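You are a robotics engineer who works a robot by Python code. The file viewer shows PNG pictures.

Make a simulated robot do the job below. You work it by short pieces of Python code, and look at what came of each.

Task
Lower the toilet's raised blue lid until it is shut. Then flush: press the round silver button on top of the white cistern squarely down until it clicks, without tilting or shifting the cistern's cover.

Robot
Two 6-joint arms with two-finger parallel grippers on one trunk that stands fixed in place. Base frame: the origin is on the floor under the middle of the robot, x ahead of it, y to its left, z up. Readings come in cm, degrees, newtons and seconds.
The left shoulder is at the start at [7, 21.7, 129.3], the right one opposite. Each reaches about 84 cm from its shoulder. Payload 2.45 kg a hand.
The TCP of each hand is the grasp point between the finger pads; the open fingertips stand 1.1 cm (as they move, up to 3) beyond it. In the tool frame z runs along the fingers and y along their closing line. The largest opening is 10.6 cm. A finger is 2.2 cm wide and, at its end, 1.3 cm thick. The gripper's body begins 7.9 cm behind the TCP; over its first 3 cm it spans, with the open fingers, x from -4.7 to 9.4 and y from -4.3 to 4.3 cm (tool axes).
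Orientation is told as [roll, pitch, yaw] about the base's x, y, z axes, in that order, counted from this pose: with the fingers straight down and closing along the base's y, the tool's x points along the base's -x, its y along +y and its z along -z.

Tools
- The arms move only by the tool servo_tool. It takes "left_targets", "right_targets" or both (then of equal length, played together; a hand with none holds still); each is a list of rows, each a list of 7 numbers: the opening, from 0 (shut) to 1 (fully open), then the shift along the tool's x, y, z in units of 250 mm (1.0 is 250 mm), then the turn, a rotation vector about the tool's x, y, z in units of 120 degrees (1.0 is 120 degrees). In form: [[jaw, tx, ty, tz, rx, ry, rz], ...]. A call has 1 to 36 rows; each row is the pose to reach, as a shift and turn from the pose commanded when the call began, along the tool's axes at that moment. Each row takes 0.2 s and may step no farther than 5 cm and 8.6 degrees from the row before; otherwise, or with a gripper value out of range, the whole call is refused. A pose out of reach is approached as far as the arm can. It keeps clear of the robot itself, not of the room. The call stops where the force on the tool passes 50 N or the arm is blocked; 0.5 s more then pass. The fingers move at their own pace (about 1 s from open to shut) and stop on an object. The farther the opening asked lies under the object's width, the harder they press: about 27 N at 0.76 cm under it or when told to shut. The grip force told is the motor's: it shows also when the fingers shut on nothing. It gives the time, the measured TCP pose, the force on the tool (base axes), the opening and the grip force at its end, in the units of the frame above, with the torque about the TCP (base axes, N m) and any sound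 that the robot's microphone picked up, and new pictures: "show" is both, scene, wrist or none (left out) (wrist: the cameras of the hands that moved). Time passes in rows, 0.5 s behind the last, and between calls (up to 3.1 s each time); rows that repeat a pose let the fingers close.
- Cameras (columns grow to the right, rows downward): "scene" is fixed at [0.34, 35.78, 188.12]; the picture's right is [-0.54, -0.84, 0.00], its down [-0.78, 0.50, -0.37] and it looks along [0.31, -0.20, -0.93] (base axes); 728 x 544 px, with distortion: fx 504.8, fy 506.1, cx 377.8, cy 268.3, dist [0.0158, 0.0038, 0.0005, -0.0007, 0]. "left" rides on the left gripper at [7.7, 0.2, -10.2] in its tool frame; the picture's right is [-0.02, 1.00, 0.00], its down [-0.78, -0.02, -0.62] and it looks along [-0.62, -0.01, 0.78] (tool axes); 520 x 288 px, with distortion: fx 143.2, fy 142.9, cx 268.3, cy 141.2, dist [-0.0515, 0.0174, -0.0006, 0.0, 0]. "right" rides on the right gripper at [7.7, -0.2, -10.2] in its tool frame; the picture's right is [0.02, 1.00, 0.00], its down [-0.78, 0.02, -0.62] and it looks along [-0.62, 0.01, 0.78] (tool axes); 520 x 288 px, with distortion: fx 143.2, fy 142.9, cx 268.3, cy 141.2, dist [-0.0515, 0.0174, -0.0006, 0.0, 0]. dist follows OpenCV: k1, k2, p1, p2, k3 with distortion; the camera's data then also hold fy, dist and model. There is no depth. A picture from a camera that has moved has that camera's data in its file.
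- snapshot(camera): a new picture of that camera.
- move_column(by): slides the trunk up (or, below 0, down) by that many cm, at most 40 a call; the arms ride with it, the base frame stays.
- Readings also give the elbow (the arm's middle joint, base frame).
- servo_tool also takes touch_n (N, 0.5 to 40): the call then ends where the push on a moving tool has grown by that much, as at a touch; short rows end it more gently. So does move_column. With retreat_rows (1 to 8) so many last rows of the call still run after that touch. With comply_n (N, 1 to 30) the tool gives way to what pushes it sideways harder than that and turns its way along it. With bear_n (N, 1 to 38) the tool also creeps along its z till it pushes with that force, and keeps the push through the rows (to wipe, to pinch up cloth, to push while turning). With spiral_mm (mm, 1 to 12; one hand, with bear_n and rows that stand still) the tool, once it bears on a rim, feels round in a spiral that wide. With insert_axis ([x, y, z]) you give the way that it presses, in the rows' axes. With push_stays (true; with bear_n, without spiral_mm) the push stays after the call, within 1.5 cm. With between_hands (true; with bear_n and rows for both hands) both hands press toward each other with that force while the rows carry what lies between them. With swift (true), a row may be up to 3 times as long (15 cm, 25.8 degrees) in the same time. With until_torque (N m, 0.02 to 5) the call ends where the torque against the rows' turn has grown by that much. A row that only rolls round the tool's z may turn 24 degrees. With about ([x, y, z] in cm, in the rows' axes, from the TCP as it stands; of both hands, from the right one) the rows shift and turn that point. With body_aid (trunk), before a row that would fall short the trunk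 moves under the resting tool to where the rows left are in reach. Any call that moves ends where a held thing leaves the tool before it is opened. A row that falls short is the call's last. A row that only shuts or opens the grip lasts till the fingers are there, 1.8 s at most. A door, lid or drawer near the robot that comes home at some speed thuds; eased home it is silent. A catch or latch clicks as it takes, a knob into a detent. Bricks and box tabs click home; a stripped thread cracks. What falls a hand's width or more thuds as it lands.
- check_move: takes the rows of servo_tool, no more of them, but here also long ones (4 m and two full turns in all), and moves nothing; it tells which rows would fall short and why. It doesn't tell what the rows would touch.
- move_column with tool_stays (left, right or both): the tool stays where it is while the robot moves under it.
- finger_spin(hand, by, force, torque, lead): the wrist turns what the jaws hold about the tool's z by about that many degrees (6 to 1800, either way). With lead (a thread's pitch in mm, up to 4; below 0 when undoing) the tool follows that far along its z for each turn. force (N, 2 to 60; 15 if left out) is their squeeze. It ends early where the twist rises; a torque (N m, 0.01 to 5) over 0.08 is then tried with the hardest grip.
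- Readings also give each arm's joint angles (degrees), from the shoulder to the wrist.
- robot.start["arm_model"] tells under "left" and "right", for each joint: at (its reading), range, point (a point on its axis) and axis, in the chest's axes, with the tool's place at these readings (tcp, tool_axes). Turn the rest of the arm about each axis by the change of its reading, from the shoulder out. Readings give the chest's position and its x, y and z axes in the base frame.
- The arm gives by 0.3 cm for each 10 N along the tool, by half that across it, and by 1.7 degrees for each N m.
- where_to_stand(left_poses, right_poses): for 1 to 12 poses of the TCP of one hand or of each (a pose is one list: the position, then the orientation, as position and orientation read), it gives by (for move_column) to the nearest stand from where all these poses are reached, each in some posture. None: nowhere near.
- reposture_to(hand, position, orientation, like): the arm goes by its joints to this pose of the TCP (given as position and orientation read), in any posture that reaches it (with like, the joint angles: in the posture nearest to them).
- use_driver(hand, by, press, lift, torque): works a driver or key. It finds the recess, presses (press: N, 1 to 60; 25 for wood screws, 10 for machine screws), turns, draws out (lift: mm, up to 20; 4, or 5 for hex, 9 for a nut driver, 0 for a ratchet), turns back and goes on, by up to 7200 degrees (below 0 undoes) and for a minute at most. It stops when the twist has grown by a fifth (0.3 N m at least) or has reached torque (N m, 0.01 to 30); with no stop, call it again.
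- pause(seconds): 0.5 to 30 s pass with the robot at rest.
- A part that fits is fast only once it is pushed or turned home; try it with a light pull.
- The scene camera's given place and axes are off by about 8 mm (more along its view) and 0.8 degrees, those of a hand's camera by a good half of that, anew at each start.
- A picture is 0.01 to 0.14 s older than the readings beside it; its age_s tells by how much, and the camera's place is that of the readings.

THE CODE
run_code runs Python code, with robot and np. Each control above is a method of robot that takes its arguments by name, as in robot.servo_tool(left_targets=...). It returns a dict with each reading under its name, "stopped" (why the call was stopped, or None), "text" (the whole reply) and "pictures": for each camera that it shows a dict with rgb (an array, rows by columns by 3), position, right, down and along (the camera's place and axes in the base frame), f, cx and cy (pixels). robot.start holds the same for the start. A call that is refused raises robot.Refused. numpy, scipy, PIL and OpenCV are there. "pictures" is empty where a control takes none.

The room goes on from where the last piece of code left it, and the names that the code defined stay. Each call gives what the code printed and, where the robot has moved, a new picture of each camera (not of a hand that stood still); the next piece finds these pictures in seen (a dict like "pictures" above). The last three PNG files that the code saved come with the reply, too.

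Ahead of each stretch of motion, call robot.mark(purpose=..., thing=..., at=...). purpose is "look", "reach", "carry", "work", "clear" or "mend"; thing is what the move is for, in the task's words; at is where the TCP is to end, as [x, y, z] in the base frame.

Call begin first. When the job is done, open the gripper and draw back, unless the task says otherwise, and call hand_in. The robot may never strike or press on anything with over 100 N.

Request:
begin()

```text
The code runs in /workdir/runs/start0.
t: 0.0
left_position: [64.14, 21.69, 104.14]
left_orientation: [0.1, 0.1, 0.0]
left_force: [-0.4, -0.1, 0.0]
left_torque: [0.01, 0.02, -0.01]
left_grip_width: 10.63
left_grip_force: 0.0
left_joint angles: [55.8, 0.0, 0.0, 59.3, 0.0, -115.0, 0.0]
left_elbow: [33.29, 21.7, 115.21]
right_position: [40.32, -33.83, 115.13]
right_orientation: [0.0, 0.0, 0.0]
right_force: [-0.4, 0.1, 0.0]
right_torque: [0.01, 0.03, 0.0]
right_grip_width: 10.56
right_grip_force: 0.1
right_joint angles: [-4.4, 130.2, 0.0, 120.9, 123.9, -66.6, 25.3]
right_elbow: [11.37, -44.42, 148.33]
trunk travel left (down, up): [-76.6, 17.4]
chest position: [0.39, -0.09, 129.34]
chest axes: [[1.0, 0.0, -0.0032], [0.0, 1.0, 0.0008], [0.0032, -0.0008, 1.0]]
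at 0 s; pictures: scene, right, left
```

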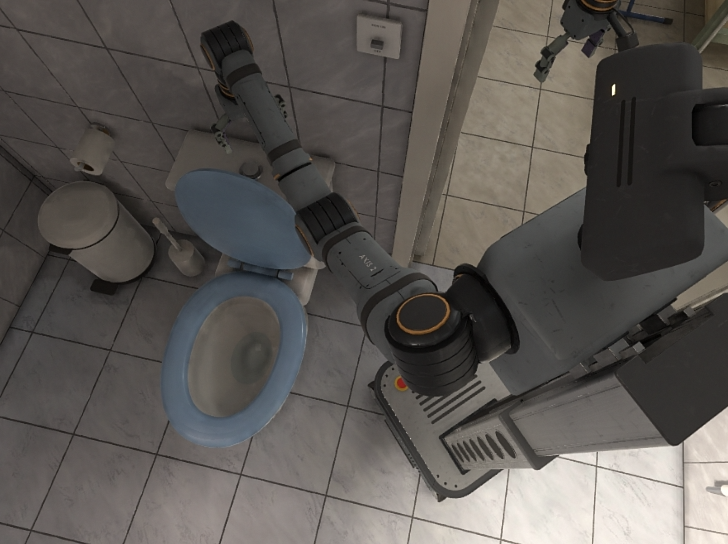

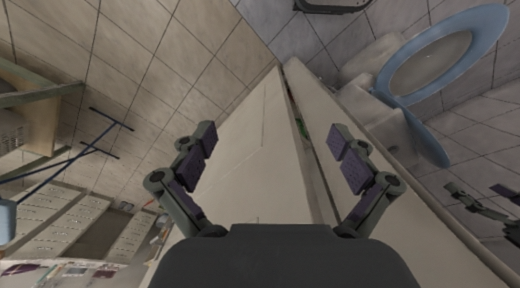

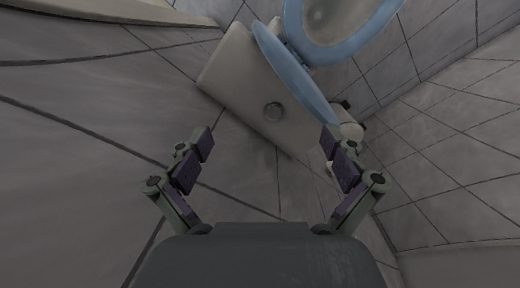

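```python
import numpy as np, cv2
from PIL import Image
S=robot.start
print(S.keys())
for k,p in S['pictures'].items():
    print(k,{a:b for a,b in p.items() if a!='rgb'})
print(S['arm_model'])
P0=S['pictures']
def crop(p,box,s,name,gain=1.0):
    im=p['rgb'] if isinstance(p,dict) else p
    x0,y0,x1,y1=box
    c=im[y0:y1,x0:x1]
    c=cv2.resize(c,None,fx=s,fy=s,interpolation=cv2.INTER_CUBIC)
    c=np.clip(c.astype(float)*gain,0,255).astype(np.uint8)
    Image.fromarray(c).save(name)
crop(P0['scene'],(130,100,370,460),3,'a.png',1.5)
crop(P0['left'],(180,0,420,180),4,'b.png',1.7)
crop(P0['right'],(320,0,520,180),4,'c.png',1.7)
```

```text
dict_keys(['stopped', 'text', 't', 'left_position', 'left_orientation', 'left_force', 'left_torque', 'left_grip_width', 'left_grip_force', 'left_joint angles', 'left_elbow', 'right_position', 'right_orientation', 'right_force', 'right_torque', 'right_grip_width', 'right_grip_force', 'right_joint angles', 'right_elbow', 'trunk travel left (down, up)', 'chest position', 'chest axes', 'pictures', 'arm_model'])
scene {'position': array([  0.34,  35.78, 188.12]), 'right': array([-0.5426, -0.84  ,  0.    ]), 'down': array([-0.7793,  0.5034, -0.3732]), 'along': array([ 0.3135, -0.2025, -0.9277]), 'f': 504.8, 'cx': 377.8, 'cy': 268.3, 'fy': 506.1, 'dist': array([ 0.0158,  0.0038,  0.0005, -0.0007,  0.    ]), 'model': 'radial', 'age_s': 0.089}
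right {'position': array([ 32.58, -33.89, 125.25]), 'right': array([-0.0205,  0.9998,  0.0011]), 'down': array([0.7832, 0.0154, 0.6215]), 'along': array([ 0.6214,  0.0136, -0.7834]), 'f': 143.2, 'cx': 268.3, 'cy': 141.2, 'fy': 142.9, 'dist': array([-0.0515,  0.0174, -0.0006,  0.    ,  0.    ]), 'model': 'radial', 'age_s': 0.02}
left {'position': array([ 56.38,  21.82, 114.26]), 'right': array([2.240e-02, 9.998e-01, 6.000e-04]), 'down': array([ 0.7833, -0.0179,  0.6213]), 'along': array([ 0.6212, -0.0134, -0.7836]), 'f': 143.2, 'cx': 268.3, 'cy': 141.2, 'fy': 142.9, 'dist': array([-0.0515,  0.0174, -0.0006,  0.    ,  0.    ]), 'model': 'radial', 'age_s': 0.038}
{'left': {'at': [55.76, -0.01, 0.0, 59.35, -0.02, -114.98, -0.03], 'range': [[-66.0, 170.0], [-23.0, 147.0], [0.0, 0.0], [2.0, 144.0], [-164.0, 164.0], [-115.0, 55.0], [-172.0, 172.0]], 'point': [[6.59, 14.86, 0.05], [6.59, 21.77, 0.05], [13.98, 21.76, -4.95], [32.9, 21.75, -14.17], [43.49, 21.75, -12.43], [63.31, 21.76, -3.07], [63.34, 21.75, -8.57]], 'axis': [[0.0, -1.0, 0.0008], [0.56, 0.0006, 0.8285], [0.0, 0.0, 0.0], [-0.0001, -1.0, 0.0008], [-0.9042, -0.0003, -0.4272], [0.0001, -1.0, 0.0005], [-0.0054, 0.0005, 1.0]], 'slides': [False, False, False, False, False, False, False], 'tcp': [63.43, 21.75, -24.77], 'tool_axes': [[-1.0, 0.0006, -0.0054], [0.0006, 1.0, -0.0005], [0.0054, -0.0005, -1.0]]}, 'right': {'at': [-4.36, 130.24, 0.0, 120.9, 123.93, -66.55, 25.31], 'range': [[-66.0, 170.0], [-23.0, 147.0], [0.0, 0.0], [2.0, 144.0], [-164.0, 164.0], [-115.0, 55.0], [-172.0, 172.0]], 'point': [[6.59, -14.67, 0.08], [6.59, -21.57, 0.08], [7.01, -28.38, 5.84], [10.94, -44.27, 19.06], [21.15, -42.17, 16.52], [39.38, -33.58, 7.89], [39.42, -33.59, 2.39]], 'axis': [[0.0, -1.0, 0.0008], [-0.9973, 0.0001, 0.0728], [0.0,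 0.0, 0.0], [0.0556, 0.6466, 0.7608], [0.8317, 0.3917, -0.3936], [0.4274, -0.9041, 0.0034], [0.0057, -0.0011, -1.0]], 'slides': [False, False, False, False, False, False, False], 'tcp': [39.51, -33.6, -13.81], 'tool_axes': [[-1.0, 0.0001, -0.0057], [0.0001, 1.0, -0.0011], [0.0057, -0.0011, -1.0]]}}
at 0 s; pictures: a.png, b.png, c.png
```

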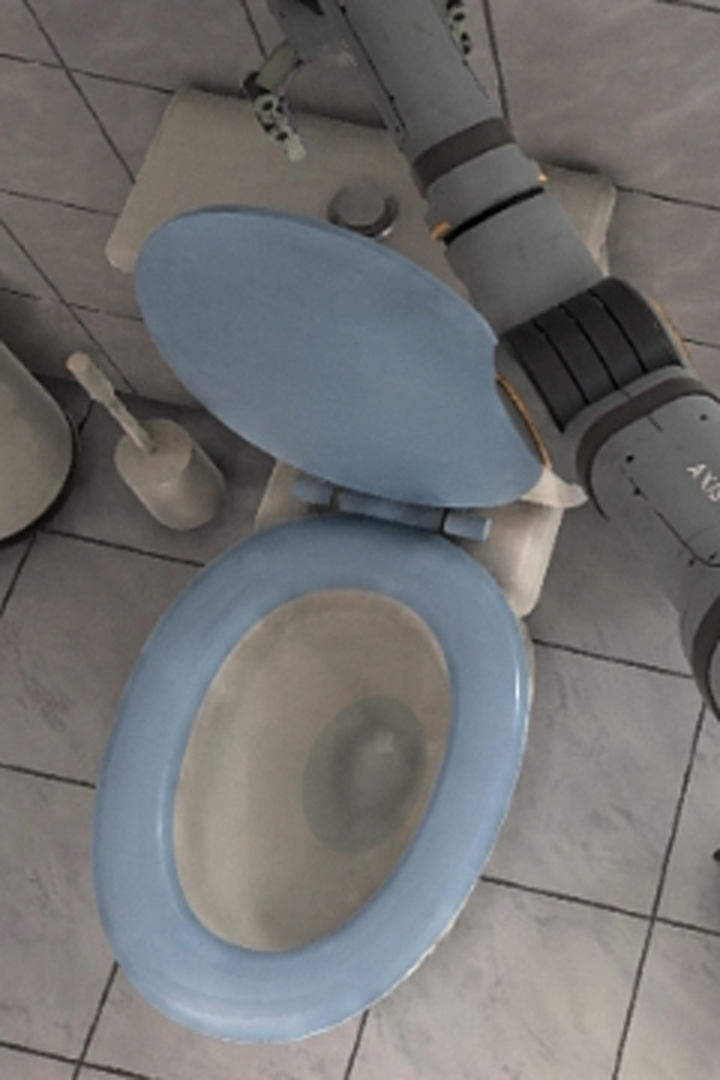

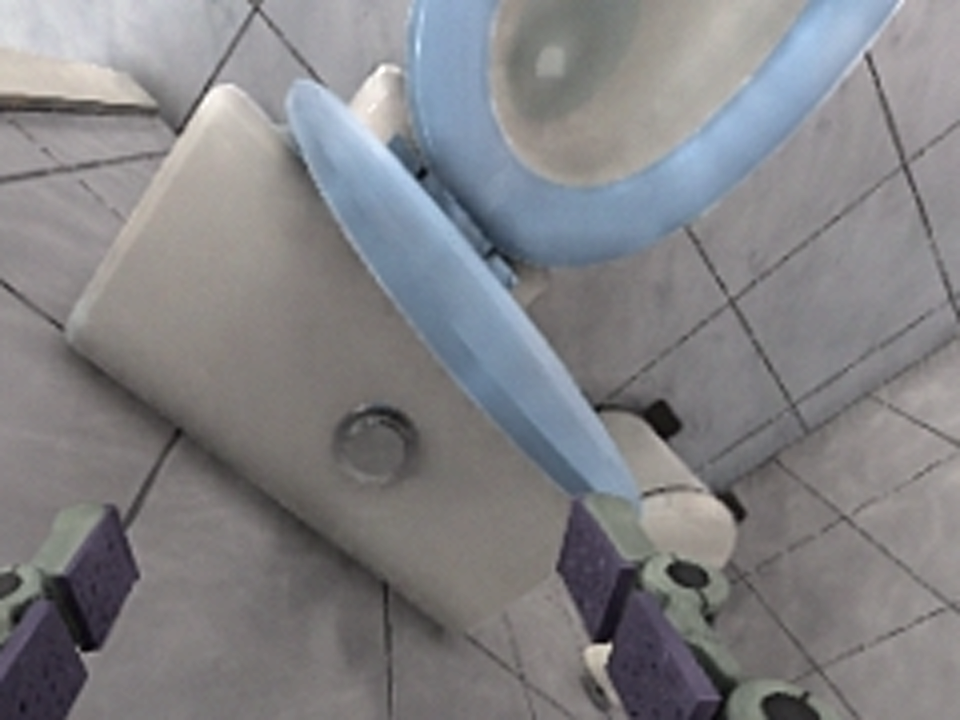

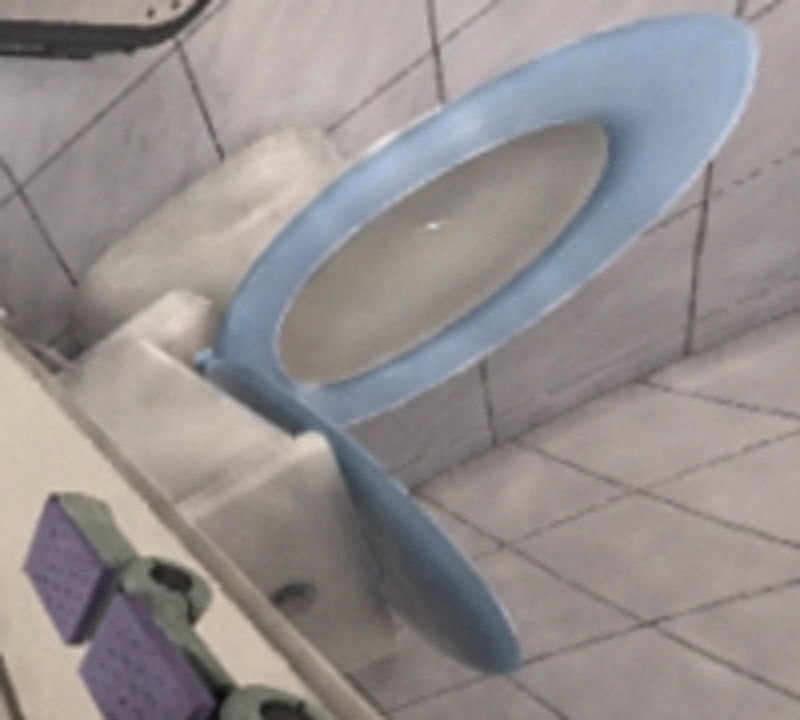

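```python
def K(p): return np.array([[p['f'],0,p['cx']],[0,p['fy'],p['cy']],[0,0,1.]])
def Rm(p): return np.array([p['right'],p['down'],p['along']])
def ray(p,uv):
    n=cv2.undistortPointsIter(np.array([[uv]],float),K(p),np.array(p['dist']),None,None,(3,100,1e-9))[0,0]
    d=Rm(p).T@np.array([n[0],n[1],1.]); return np.array(p['position']),d/np.linalg.norm(d)
def proj(p,X):
    X=np.atleast_2d(X).astype(float)
    c=(X-p['position'])@Rm(p).T
    uv,_=cv2.projectPoints(c,np.zeros(3),np.zeros(3),K(p),np.array(p['dist']))
    return uv[:,0]
def tri(obs):
    A=np.zeros((3,3));b=np.zeros(3);rs=[]
    for p,uv in obs:
        o,d=ray(p,uv);M=np.eye(3)-np.outer(d,d);A+=M;b+=M@o;rs.append((o,d))
    X=np.linalg.solve(A,b)
    return X.round(2),[round(float(np.linalg.norm(np.cross(X-o,d))),2) for o,d in rs]
def atz(p,uv,z):
    o,d=ray(p,uv);return (o+d*(z-o[2])/d[2]).round(2)
sc=lambda x,y:(P0['scene'],(130+(x+.5)/3-.5,100+(y+.5)/3-.5))
le=lambda x,y:(P0['left'],(180+(x+.5)/4-.5,(y+.5)/4-.5))
ri=lambda x,y:(P0['right'],(320+(x+.5)/4-.5,(y+.5)/4-.5))
print('button',tri([sc(360,205),le(375,445)]),tri([sc(360,205),le(375,445),ri(292,599)]),tri([sc(360,205),ri(292,599)]),tri([le(375,445),ri(292,599)]))
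print('cover back right',tri([sc(612,178),le(68,335)]))
print('cover back left',tri([sc(180,90),le(462,637)]))
print('cover front right',tri([sc(585,497),le(225,84),ri(320,433)]))
print('hinge right end',tri([sc(488,530),le(395,142),ri(200,357)]))
print('hinge left end',tri([sc(296,489),le(510,280)]))
crop(P0['scene'],(160,120,340,310),5,'a.png',1.6)
crop(P0['left'],(235,10,355,140),8,'b.png',1.7)
crop(P0['right'],(350,70,470,180),8,'c.png',1.9)
```

```text
button (array([71.18, 23.91, 86.57]), [1.59, 1.59]) (array([74.96, 23.71, 78.83]), [2.44, 1.23, 1.46]) (array([75.96, 24.58, 78.26]), [1.84, 1.84]) (array([73.59, 22.93, 78.77]), [0.41, 0.41])
cover back right (array([64.63,  7.01, 84.88]), [0.24, 0.24])
cover back left (array([102.35,  32.2 ,  70.77]), [1.11, 1.11])
cover front right (array([52.54, 18.01, 72.61]), [5.77, 3.87, 3.18])
hinge right end (array([58.99, 26.51, 43.21]), [2.46, 1.2, 1.35])
hinge left end (array([71.32, 39.9 , 49.23]), [2.35, 2.35])
at 0 s; pictures: a.png, b.png, c.png
```

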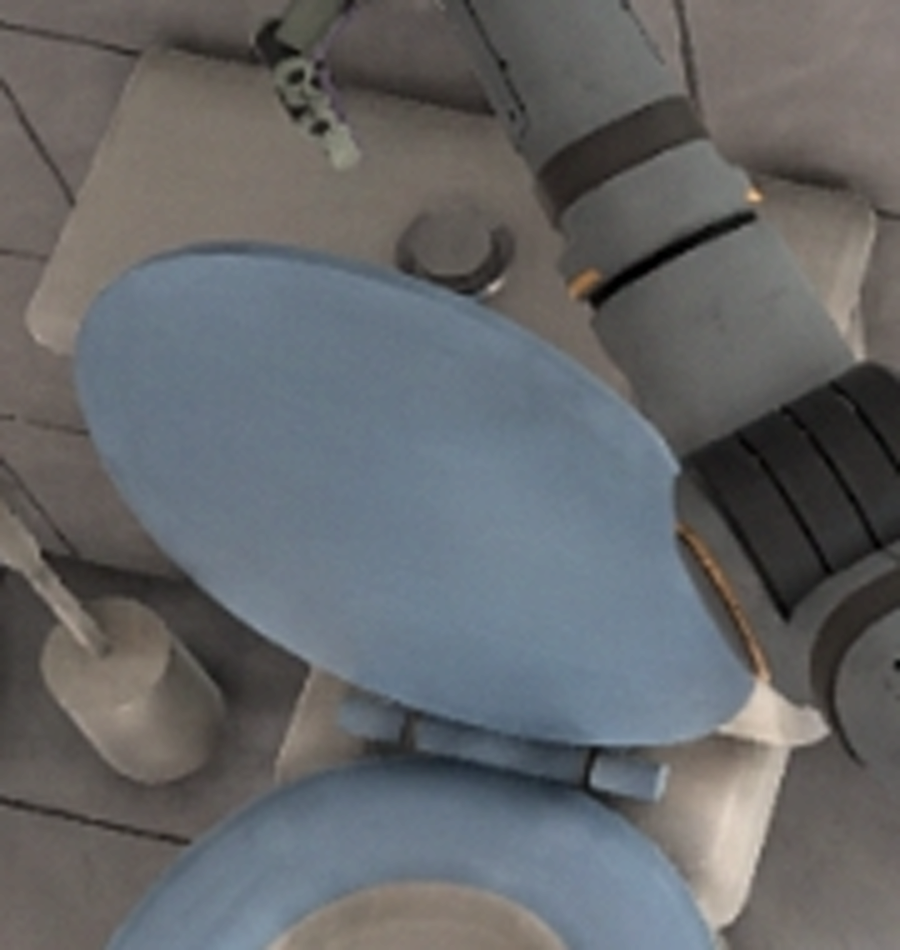

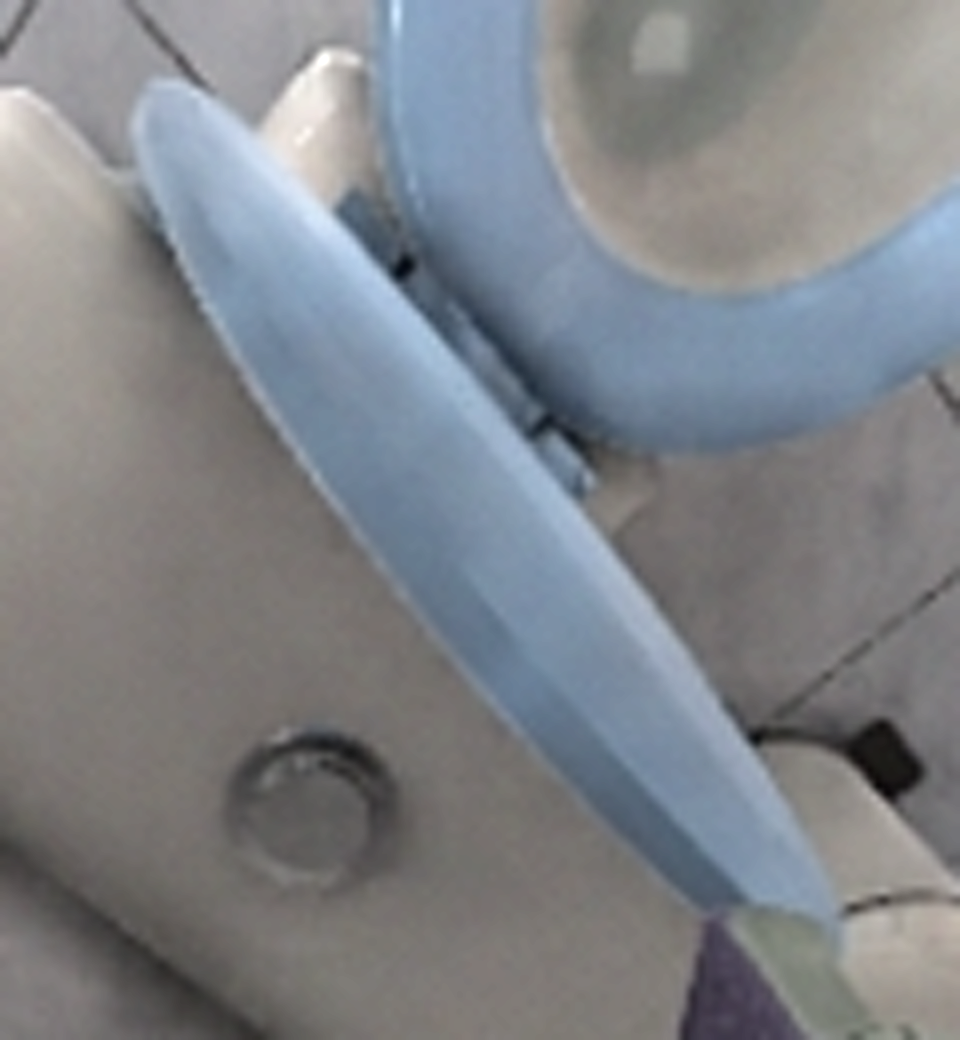

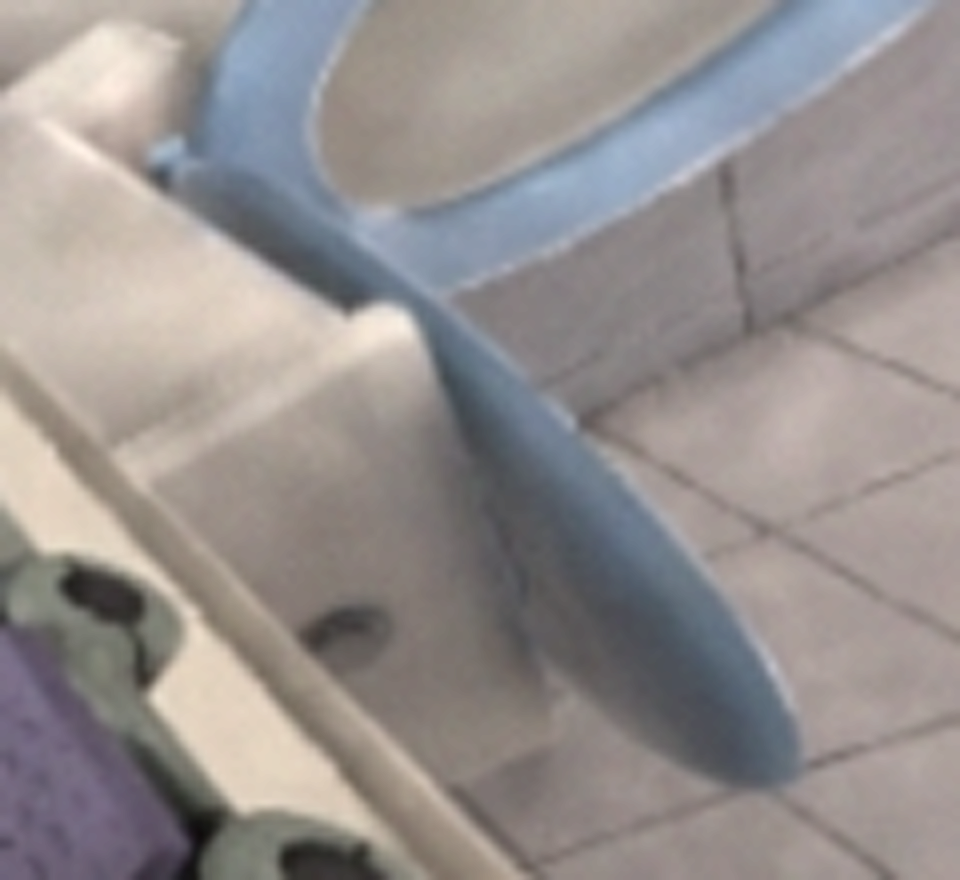

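```python
def ortho(p,z,xr,yr,s=5):
    xs=np.arange(xr[1],xr[0],-1/s);ys=np.arange(yr[1],yr[0],-1/s)
    Y,X=np.meshgrid(ys,xs)
    Pp=np.stack([X.ravel(),Y.ravel(),np.full(X.size,z)],1)
    c=(Pp-p['position'])@Rm(p).T
    x=c[:,0]/c[:,2];y=c[:,1]/c[:,2];r=x*x+y*y;k=p['dist']
    f=1+k[0]*r+k[1]*r*r
    u=(x*f+2*k[2]*x*y+k[3]*(r+2*x*x))*p['f']+p['cx'];v=(y*f+k[2]*(r+2*y*y)+2*k[3]*x*y)*p['fy']+p['cy']
    u[c[:,2]<=0]=-10
    return cv2.remap(p['rgb'],u.reshape(X.shape).astype('f'),v.reshape(X.shape).astype('f'),cv2.INTER_CUBIC)
for k,n in zip(['scene','left','right'],'abc'):
    o=ortho(P0[k],0,(-30,150),(-60,130))
    Image.fromarray(np.clip(o*1.5,0,255).astype('uint8')).save(n+'.png')
```

```text
at 0 s; pictures: a.png, b.png, c.png
```

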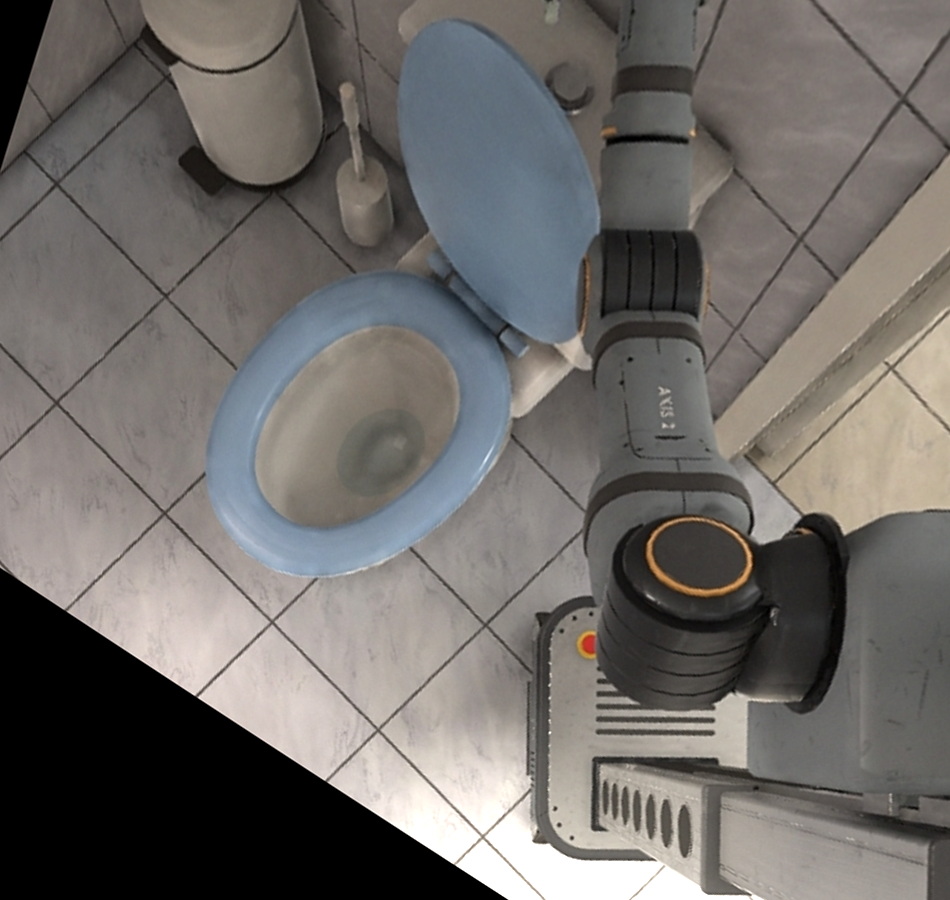

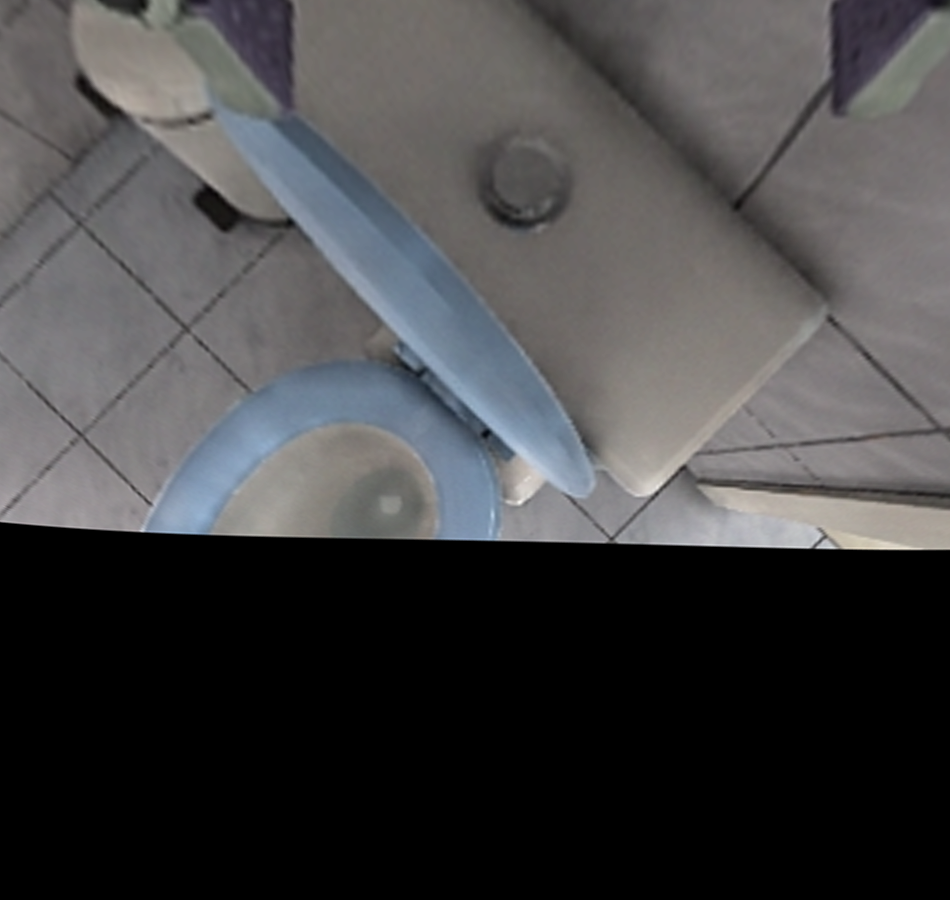

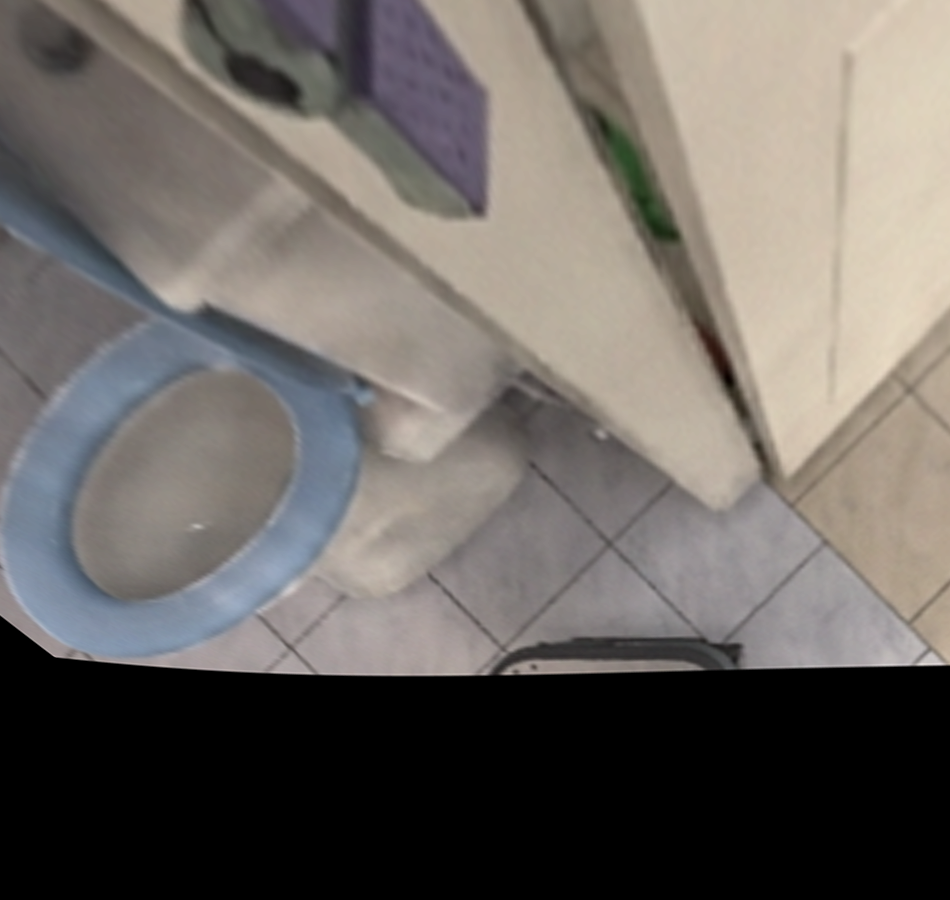

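```python
def mark(p,pts,box,s,name,gain=1.6,lines=()):
    x0,y0,x1,y1=box
    c=cv2.resize(p['rgb'][y0:y1,x0:x1],None,fx=s,fy=s,interpolation=cv2.INTER_CUBIC)
    c=np.ascontiguousarray(np.clip(c.astype(float)*gain,0,255).astype(np.uint8))
    if len(pts):
        for u,v in proj(p,np.array(pts)):
            cv2.circle(c,(int(round((u-x0+.5)*s-.5)),int(round((v-y0+.5)*s-.5))),3,(255,0,0),-1)
    for L in lines:
        q=(proj(p,np.array(L))-[x0,y0]+.5)*s-.5
        cv2.polylines(c,[np.round(q).astype(np.int32)],False,(255,255,0),1,cv2.LINE_AA)
    Image.fromarray(c).save(name)
L=np.array(S['left_position']);R=np.array(S['right_position'])
tips=[T+[dx,sy*dy,-1.1] for T in (L,R) for dx in(-1.1,1.1) for sy in(-1,1) for dy in (5.3,6.6)]
mark(P0['scene'],tips,(190,70,310,170),8,'a.png')
mark(P0['scene'],tips,(520,0,660,100),7,'b.png')
mark(P0['left'],tips[:8],(130,100,400,250),4,'c.png')
```

```text
at 0 s; pictures: a.png, b.png, c.png
```

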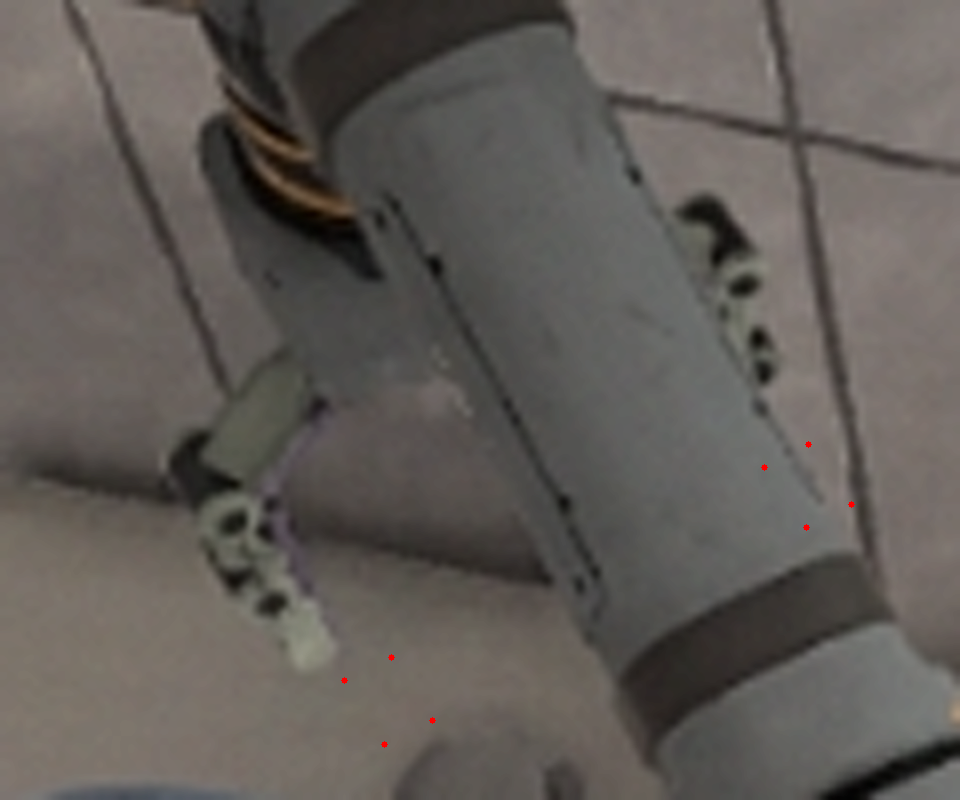

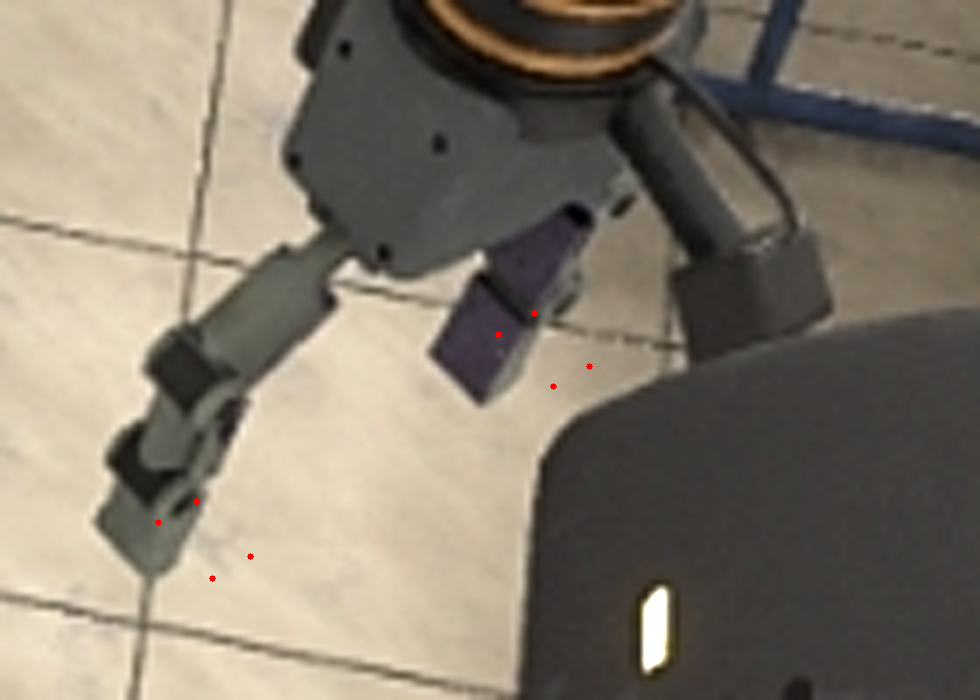

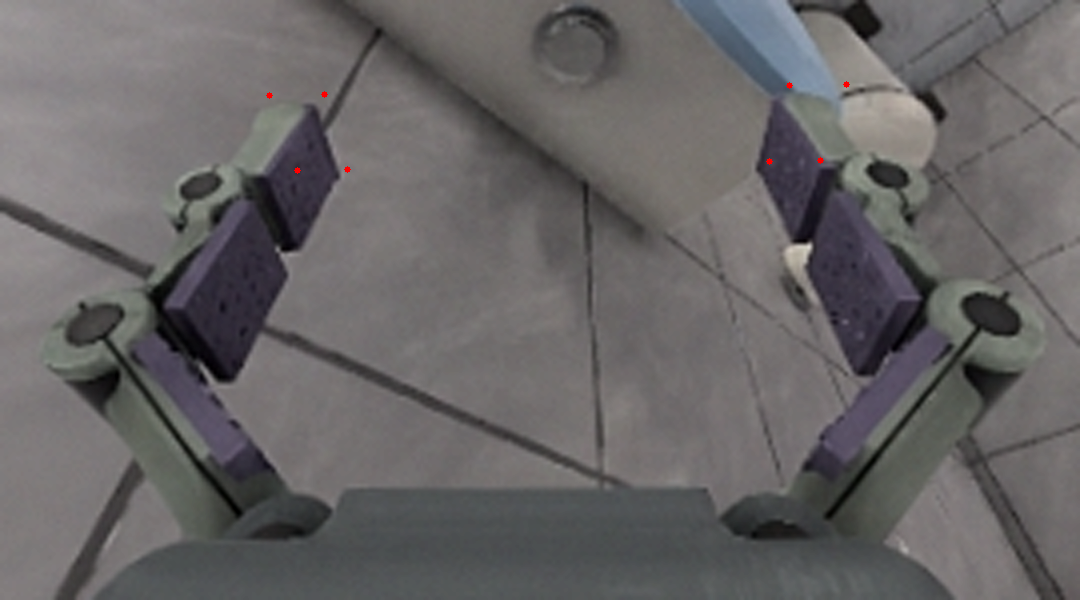

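```python
from scipy.optimize import least_squares
from scipy.spatial.transform import Rotation as Rot
from scipy.ndimage import map_coordinates, gaussian_filter
def cp(x,y,x0,y0,s): return (x0+(x+.5)/s-.5,y0+(y+.5)/s-.5)
def o2w(c,r): return np.array([150-r/5,130-c/5,0.])
grid={'scene':{(0,0):(57,184),(1,0):(165,296),(1,-1):(57,403),(2,-1):(164,514),(3,-1):(273,622),(4,-1):(379,729),(5,-1):(483,838),(4,0):(486,626),(1,1):(275,191)},
'left':{(0,0):(79,221),(1,0):(187,329),(1,-1):(81,435),(4,1):(610,541)},
'right':{(4,1):(610,544),(3,-1):(292,648),(4,0):(506,650)}}
gobs=[(k,ij,proj(P0[k],o2w(*cr))[0]) for k in grid for ij,cr in grid[k].items()]
known=[('left',L+[-1.1,-5.3,-1.1],cp(312,105,130,100,4)),('left',L+[1.1,-5.3,-1.1],cp(339,176,130,100,4)),
('left',L+[-1.1,5.3,-1.1],cp(778,97,130,100,4)),('left',L+[1.1,5.3,-1.1],cp(757,168,130,100,4)),
('scene',R+[1.1,-5.3,-1.1],cp(430,353,520,0,7)),('scene',R+[-1.1,-5.3,-1.1],cp(481,405,520,0,7)),
('scene',R+[1.1,6.4,-1.1],cp(96,523,520,0,7)),('scene',R+[-1.1,6.4,-1.1],cp(148,578,520,0,7)),
('scene',L+[-1.1,5.3,-1.1],cp(340,654,190,70,8)),('scene',L+[-1.1,6.4,-1.1],cp(300,676,190,70,8))]
free={'button':[('scene',cp(451,240,160,120,5)),('left',cp(311,822,235,10,8)),('right',cp(356,644,350,70,8))],
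'gapR':[('scene',cp(590,768,160,120,5)),('left',cp(398,272,235,10,8))],
'gapL':[('scene',cp(410,730,160,120,5)),('left',cp(538,430,235,10,8))],
'endR':[('scene',cp(664,782,160,120,5)),('left',cp(345,202,235,10,8)),('right',cp(163,153,350,70,8))],
'cBR':[('scene',cp(876,197,160,120,5)),('left',cp(66,335,180,0,4))],
'cBL':[('scene',cp(148,46,160,120,5)),('left',cp(462,637,180,0,4))],
'cFL':[('scene',cp(22,325,160,120,5)),('right',cp(556,738,350,70,8))],
'cFR':[('left',cp(225,86,180,0,4)),('right',cp(412,318,350,70,8))],
}
cams=['scene','left','right']
def adj(p,d):
    q=dict(p);r=Rot.from_rotvec(np.radians(d[3:]))
    q['position']=p['position']+d[:3]
    for a in('right','down','along'): q[a]=r.apply(p[a])
    return q
fk=list(free)
def res(x,show=False):
    C={k:adj(P0[k],x[6*i:6*i+6]) for i,k in enumerate(cams)}
    ox,oy,th,a=x[18:22];r=[]
    e1=np.array([-np.cos(th),-np.sin(th),0]);e2=np.array([np.sin(th),-np.cos(th),0])
    for k,(i,j),uv in gobs: r+=list((proj(C[k],np.array([ox,oy,0])+a*(i*e1+j*e2))[0]-uv)/.5)
    for k,X,uv in known: r+=list((proj(C[k],X)[0]-uv)/1.2)
    for n,f in enumerate(fk):
        for k,uv in free[f]: r+=list((proj(C[k],x[22+3*n:25+3*n])[0]-uv)/(1.5 if f[0] in 'ce' else .6))
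    r+=list(x[:6]/[.8,.8,1,.8,.8,.8])+list(x[6:18]/.4)
    return np.array(r)
x0=np.r_[np.zeros(18),106,114,np.pi/4,30,np.concatenate([tri([(P0[k],uv) for k,uv in free[f]])[0] for f in fk])]
sol=least_squares(res,x0,loss='soft_l1');x=sol.x
np.set_printoptions(precision=2,suppress=True,linewidth=150)
print(x[:18].reshape(3,6),x[18:22],np.degrees(x[20]));print(res(x))
for n,f in enumerate(fk): print(f,x[22+3*n:25+3*n])
C0={k:adj(P0[k],x[6*i:6*i+6]) for i,k in enumerate(cams)}
xcal=x.copy()
```

```text
[[-0.08  0.14  0.08 -1.3   1.34  0.59]
 [-0.21  0.29 -0.07 -0.15 -0.01 -0.  ]
 [ 0.23 -0.13  0.22  0.   -0.08  0.07]] [105.32 113.75   0.78  29.99] 44.95025489011381
[ 0.18  0.37  1.07 -0.08 -0.16  0.33  0.89 -1.26 -0.55  1.19  0.12  2.29 -0.28 -0.71 -0.66 -0.19 -0.56 -0.98 -0.29 -0.39  0.17  0.36  0.53  0.34
 -0.81 -0.05 -0.53  0.11 -0.19 -0.86  0.55  0.49  0.53 -0.36 -0.05  0.15 -0.21 -0.46  0.22  0.41 -0.07 -0.52  0.11 -0.3   0.12 -0.05  0.06  0.12
  0.13  0.07  0.04 -0.19  0.03  0.31 -0.03 -0.22 -0.17  1.79 -0.05  0.01 -0.06 -0.02  0.26  0.03  0.32  0.22 -0.52 -0.02 -0.66 -0.05  0.05 -0.39
 -0.22  0.66 -0.47  0.47 -0.    0.11 -0.06  0.14 -0.09 -0.32  0.11 -0.88  0.03 -0.05 -0.06  0.1  -0.1   0.18  0.08 -1.62  1.68  0.73 -0.53  0.72
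 -0.17 -0.36 -0.03 -0.01  0.57 -0.33  0.55  0.   -0.19  0.18]
button [73.64 23.   79.85]
gapR [60.69 28.5  43.33]
gapL [68.23 36.58 44.04]
endR [57.61 25.32 43.49]
cBR [66.7   3.03 76.72]
cBL [93.03 30.74 78.26]
cFL [81.87 42.88 77.46]
cFR [54.48 15.7  78.04]
at 0 s; pictures: none, as the robot has not moved
```

```python
U=np.array([1,1,0])/2**.5;F=np.array([-1,1,0])/2**.5;Z=np.array([0,0,1.])
def W(u,f,z): return u*U+f*F+z*Z
def T(X): X=np.array(X);return np.stack([X@U,X@F,X@Z],-1)
sil={'scene':[cp(a,b,160,120,5) for a,b in [(76,345),(85,312),(110,280),(160,252),(235,239),(300,245),(380,264),(500,313),(580,370),(640,420),(670,455),(745,695),(720,725),(670,743),(590,745),(480,728),(380,697),(300,660),(200,592),(130,510),(90,430)]],
'left':[cp(a,b,235,10,8) for a,b in [(165,80),(135,120),(150,200),(200,312),(260,418),(340,528),(450,665),(560,785),(680,905),(838,910),(800,820),(740,725),(660,605),(580,505),(470,370),(380,262),(290,165),(220,103)]],
'right':[cp(a,b,350,70,8) for a,b in [(440,298),(520,372),(590,445),(660,520),(730,605),(785,700),(802,760),(770,788),(720,783),(650,750),(580,695),(350,230),(270,180),(200,165),(175,188),(220,232),(300,285)]]}
tt=np.linspace(0,2*np.pi,240,endpoint=False)
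def lidpts(q):
    uc,fc,zc,ang,a,b,th,sh=q
    d=np.cos(ang)*F+np.sin(ang)*Z;n=-np.sin(ang)*F+np.cos(ang)*Z
    c=W(uc,fc,zc)
    e=lambda a,b,o:c+np.outer(a*np.cos(tt),U)+np.outer(b*np.sin(tt),d)+o*n
    return e(a,b,0),e(a-sh,b-sh,th)
def lres(q):
    A,B=lidpts(q);r=[]
    for k in sil:
        h=cv2.convexHull(proj(C0[k],np.vstack([A,B])).astype('f'))
        r+=[cv2.pointPolygonTest(h,(float(u),float(v)),True) for u,v in sil[k]]
    return np.array(r+[q[7]*.5])
s2=least_squares(lres,[68.6,-25,66,np.radians(97),18,22,1.5,0.1],diff_step=1e-3,x_scale=[1,1,1,.05,1,1,1,1])
q=s2.x;print(q,np.degrees(q[3]),lres(q))
A,B=lidpts(q);print('top',T(A[60]),T(B[60]),'bottom',T(A[180]),T(B[180]))
for n,f in enumerate(fk): print(f,T(x[22+3*n:25+3*n]))
mark(C0['scene'],[],(160,120,340,310),5,'a.png',lines=[A,B])
mark(C0['left'],[],(235,10,355,140),8,'b.png',lines=[A,B])
mark(C0['right'],[],(350,70,470,180),8,'c.png',lines=[A,B])
```

```text
[ 68.46 -24.81  68.31   1.64  17.62  24.55   1.19   1.18] 94.00906254757214 [ 0.7   0.43  0.25 -0.22 -0.26  0.48  0.65  0.01  0.67  0.23  0.49 -0.96 -1.37 -0.13  1.41  1.33  0.22 -0.8  -1.66 -0.54  0.75  1.29 -0.67 -0.34
 -0.66 -1.15 -0.72 -0.2   0.53  0.47 -1.09 -1.58 -1.12 -1.08 -0.32  0.05 -0.22 -0.41 -0.25 -0.49 -0.5  -0.39 -0.7  -0.98 -0.43 -0.16 -0.32 -1.02
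 -0.44  0.19 -0.04  0.05 -0.01 -1.55  3.81  9.19  0.59]
top [ 68.46 -26.52  92.8 ] [ 68.46 -27.62  91.54] bottom [ 68.46 -23.09  43.81] [ 68.46 -24.35  44.9 ]
button [ 68.33 -35.81  79.85]
gapR [ 63.07 -22.76  43.33]
gapL [ 74.12 -22.38  44.04]
endR [ 58.64 -22.83  43.49]
cBR [ 49.3  -45.02  76.72]
cBL [ 87.52 -44.04  78.26]
cFL [ 88.21 -27.57  77.46]
cFR [ 49.62 -27.42  78.04]
at 0 s; pictures: a.png, b.png, c.png
```

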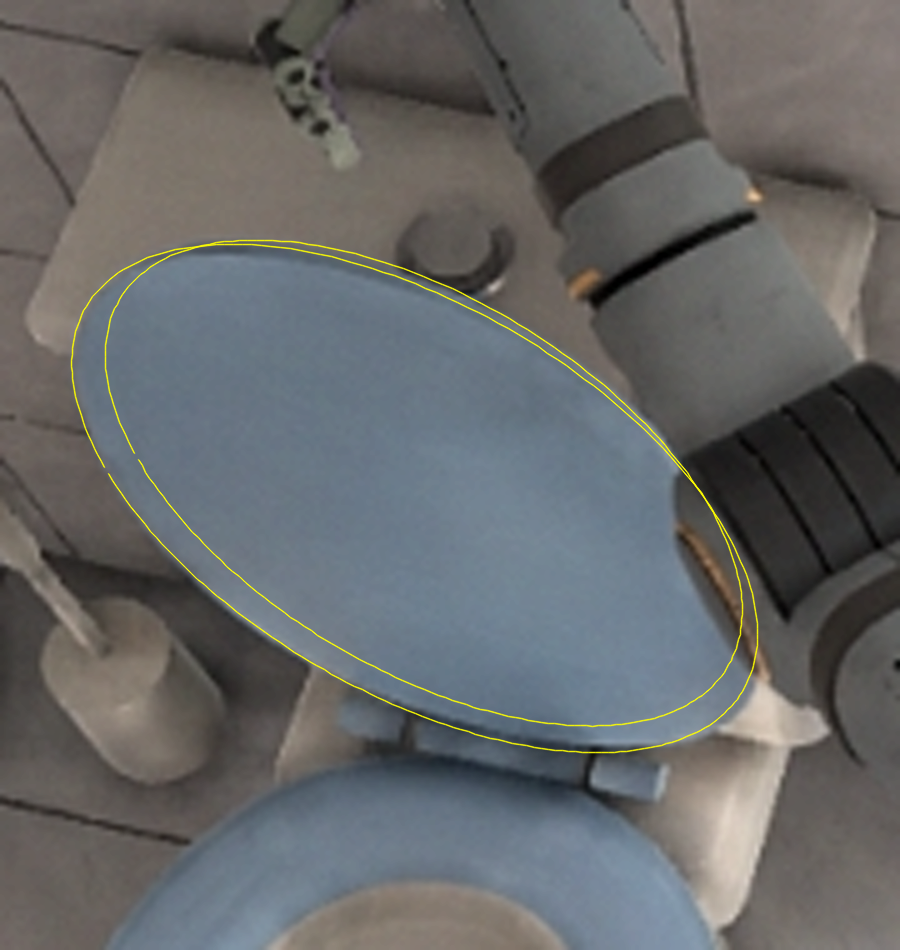

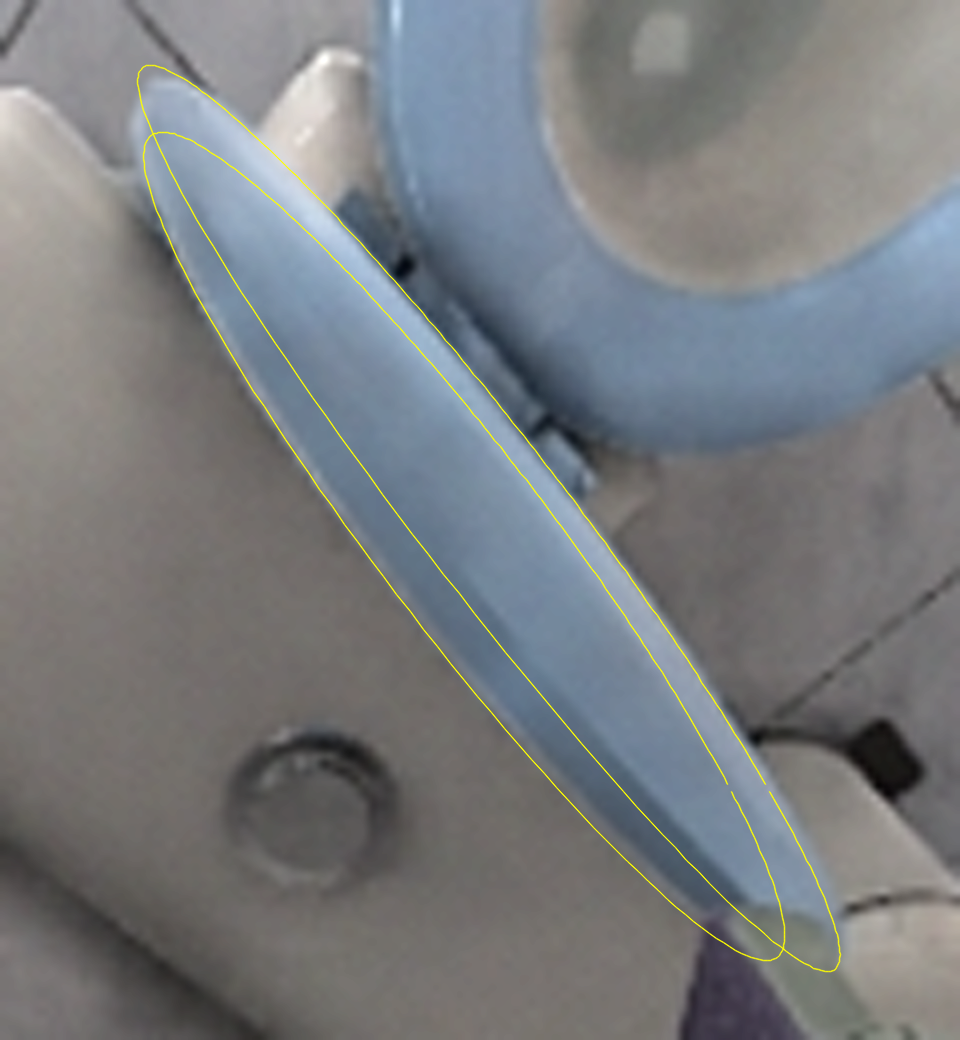

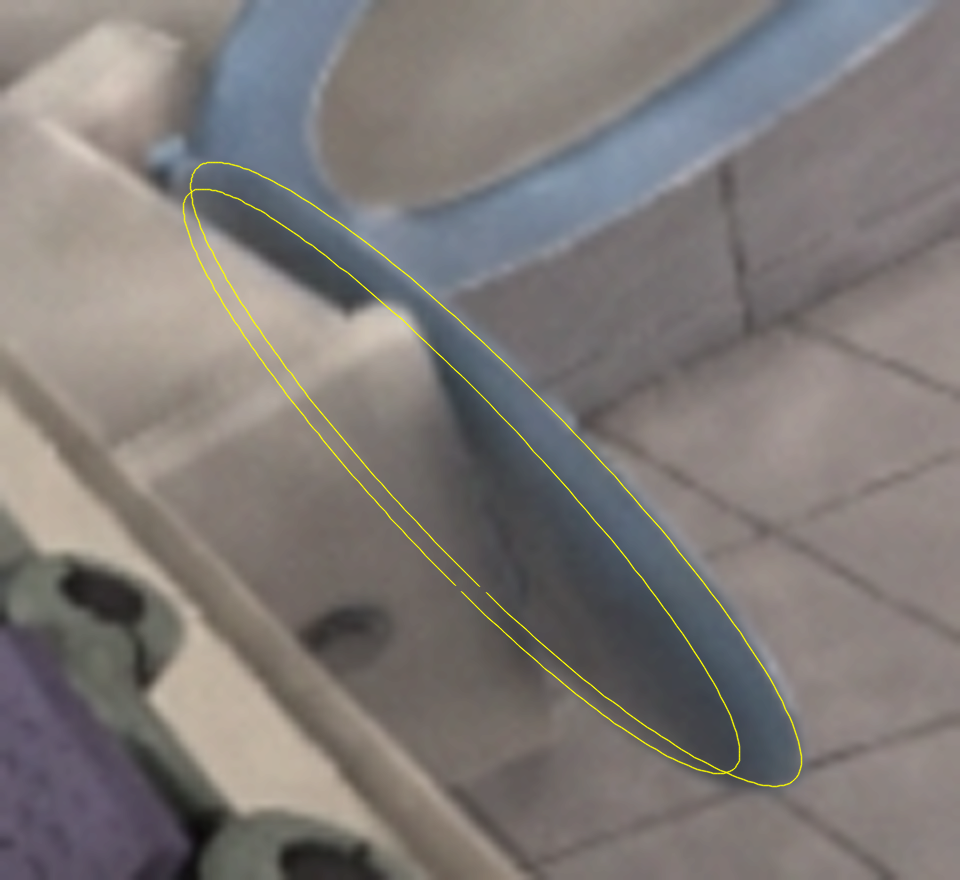

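```python
sil['right']=sil['right'][:-2]
s2=least_squares(lres,[68.6,-25,68,np.radians(95),18,24,1.2,0.1],diff_step=1e-3,x_scale=[1,1,1,.05,1,1,1,1])
q=s2.x;print(q,np.degrees(q[3]),lres(q));qlid=q.copy()
A,B=lidpts(q);print('top',T(A[60]),T(B[60]),'bottom',T(A[180]),T(B[180]))
sil_lid=sil
sil={'scene':[cp(a,b,130,100,3) for a,b in [(93,850),(100,770),(120,695),(150,630),(200,570),(255,533),(330,514),(440,537),(490,575),(522,630),(529,700),(510,800),(470,890),(420,960),(360,1015),(260,1043),(180,1025),(120,965)]],
'left':[cp(a,b,180,0,4) for a,b in [(410,10),(406,70),(415,140),(445,200),(510,255),(580,266),(640,252),(700,220),(790,145),(860,60)]],
'right':[cp(a,b,320,0,4) for a,b in [(222,335),(245,275),(300,205),(370,150),(450,100),(560,50),(650,20),(710,13),(750,25),(759,60),(745,115),(700,180),(620,265),(530,335),(440,388),(360,420)]]}
s3=least_squares(lambda y:lres(np.r_[y[:3],0,y[3:5],1.2,0]),[68.6,2,42,18,24],diff_step=1e-3)
print(s3.x,s3.fun)
A2,B2=lidpts(np.r_[s3.x[:3],0,s3.x[3:5],1.2,0])
mark(C0['scene'],[],(130,100,370,460),3,'a.png',lines=[A,B,A2,B2])
mark(C0['left'],[],(180,0,420,180),4,'b.png',lines=[A,B,A2,B2])
mark(C0['right'],[],(320,0,520,180),4,'c.png',lines=[A,B,A2,B2])
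```

```text
[ 68.54 -24.7   68.08   1.63  17.64  24.54   1.39   0.89] 93.65467048017007 [ 0.86  0.19 -0.5  -0.84 -0.04  0.52  0.63  0.06  0.88  0.62  1.   -0.86 -1.2   0.04  1.52  1.43  0.37 -0.57 -1.3  -0.04  1.29  1.54 -0.47  0.25
 -0.39 -1.05 -0.74 -0.32  0.39  0.43 -0.47 -1.18 -0.92 -1.05 -0.38 -0.08 -0.33 -0.43 -0.13 -0.15 -0.06  0.14 -0.1  -0.33  0.18  0.09 -0.98 -0.95
 -0.2   0.49  0.18  0.16  0.16 -0.79  0.44]
top [ 68.54 -26.26  92.57] [ 68.54 -27.59  91.6 ] bottom [ 68.54 -23.13  43.59] [ 68.54 -24.58  44.38]
[68.36  2.94 42.4  19.75 25.77] [ 1.95  2.14  0.91 -0.84 -1.22 -0.2   2.54  2.75 -0.47 -2.59 -1.21  0.93  1.37  0.34 -1.95 -1.5  -1.42 -0.36 -1.76 -1.19 -0.3   1.18  0.32 -1.05
 -1.44 -1.   -0.12  1.2   0.31 -1.18 -1.52 -0.12  0.92  2.12  1.44  1.3   0.7   0.65 -1.12 -1.54 -2.18 -1.72 -0.95 -0.22  0.  ]
at 0 s; pictures: a.png, b.png, c.png
```

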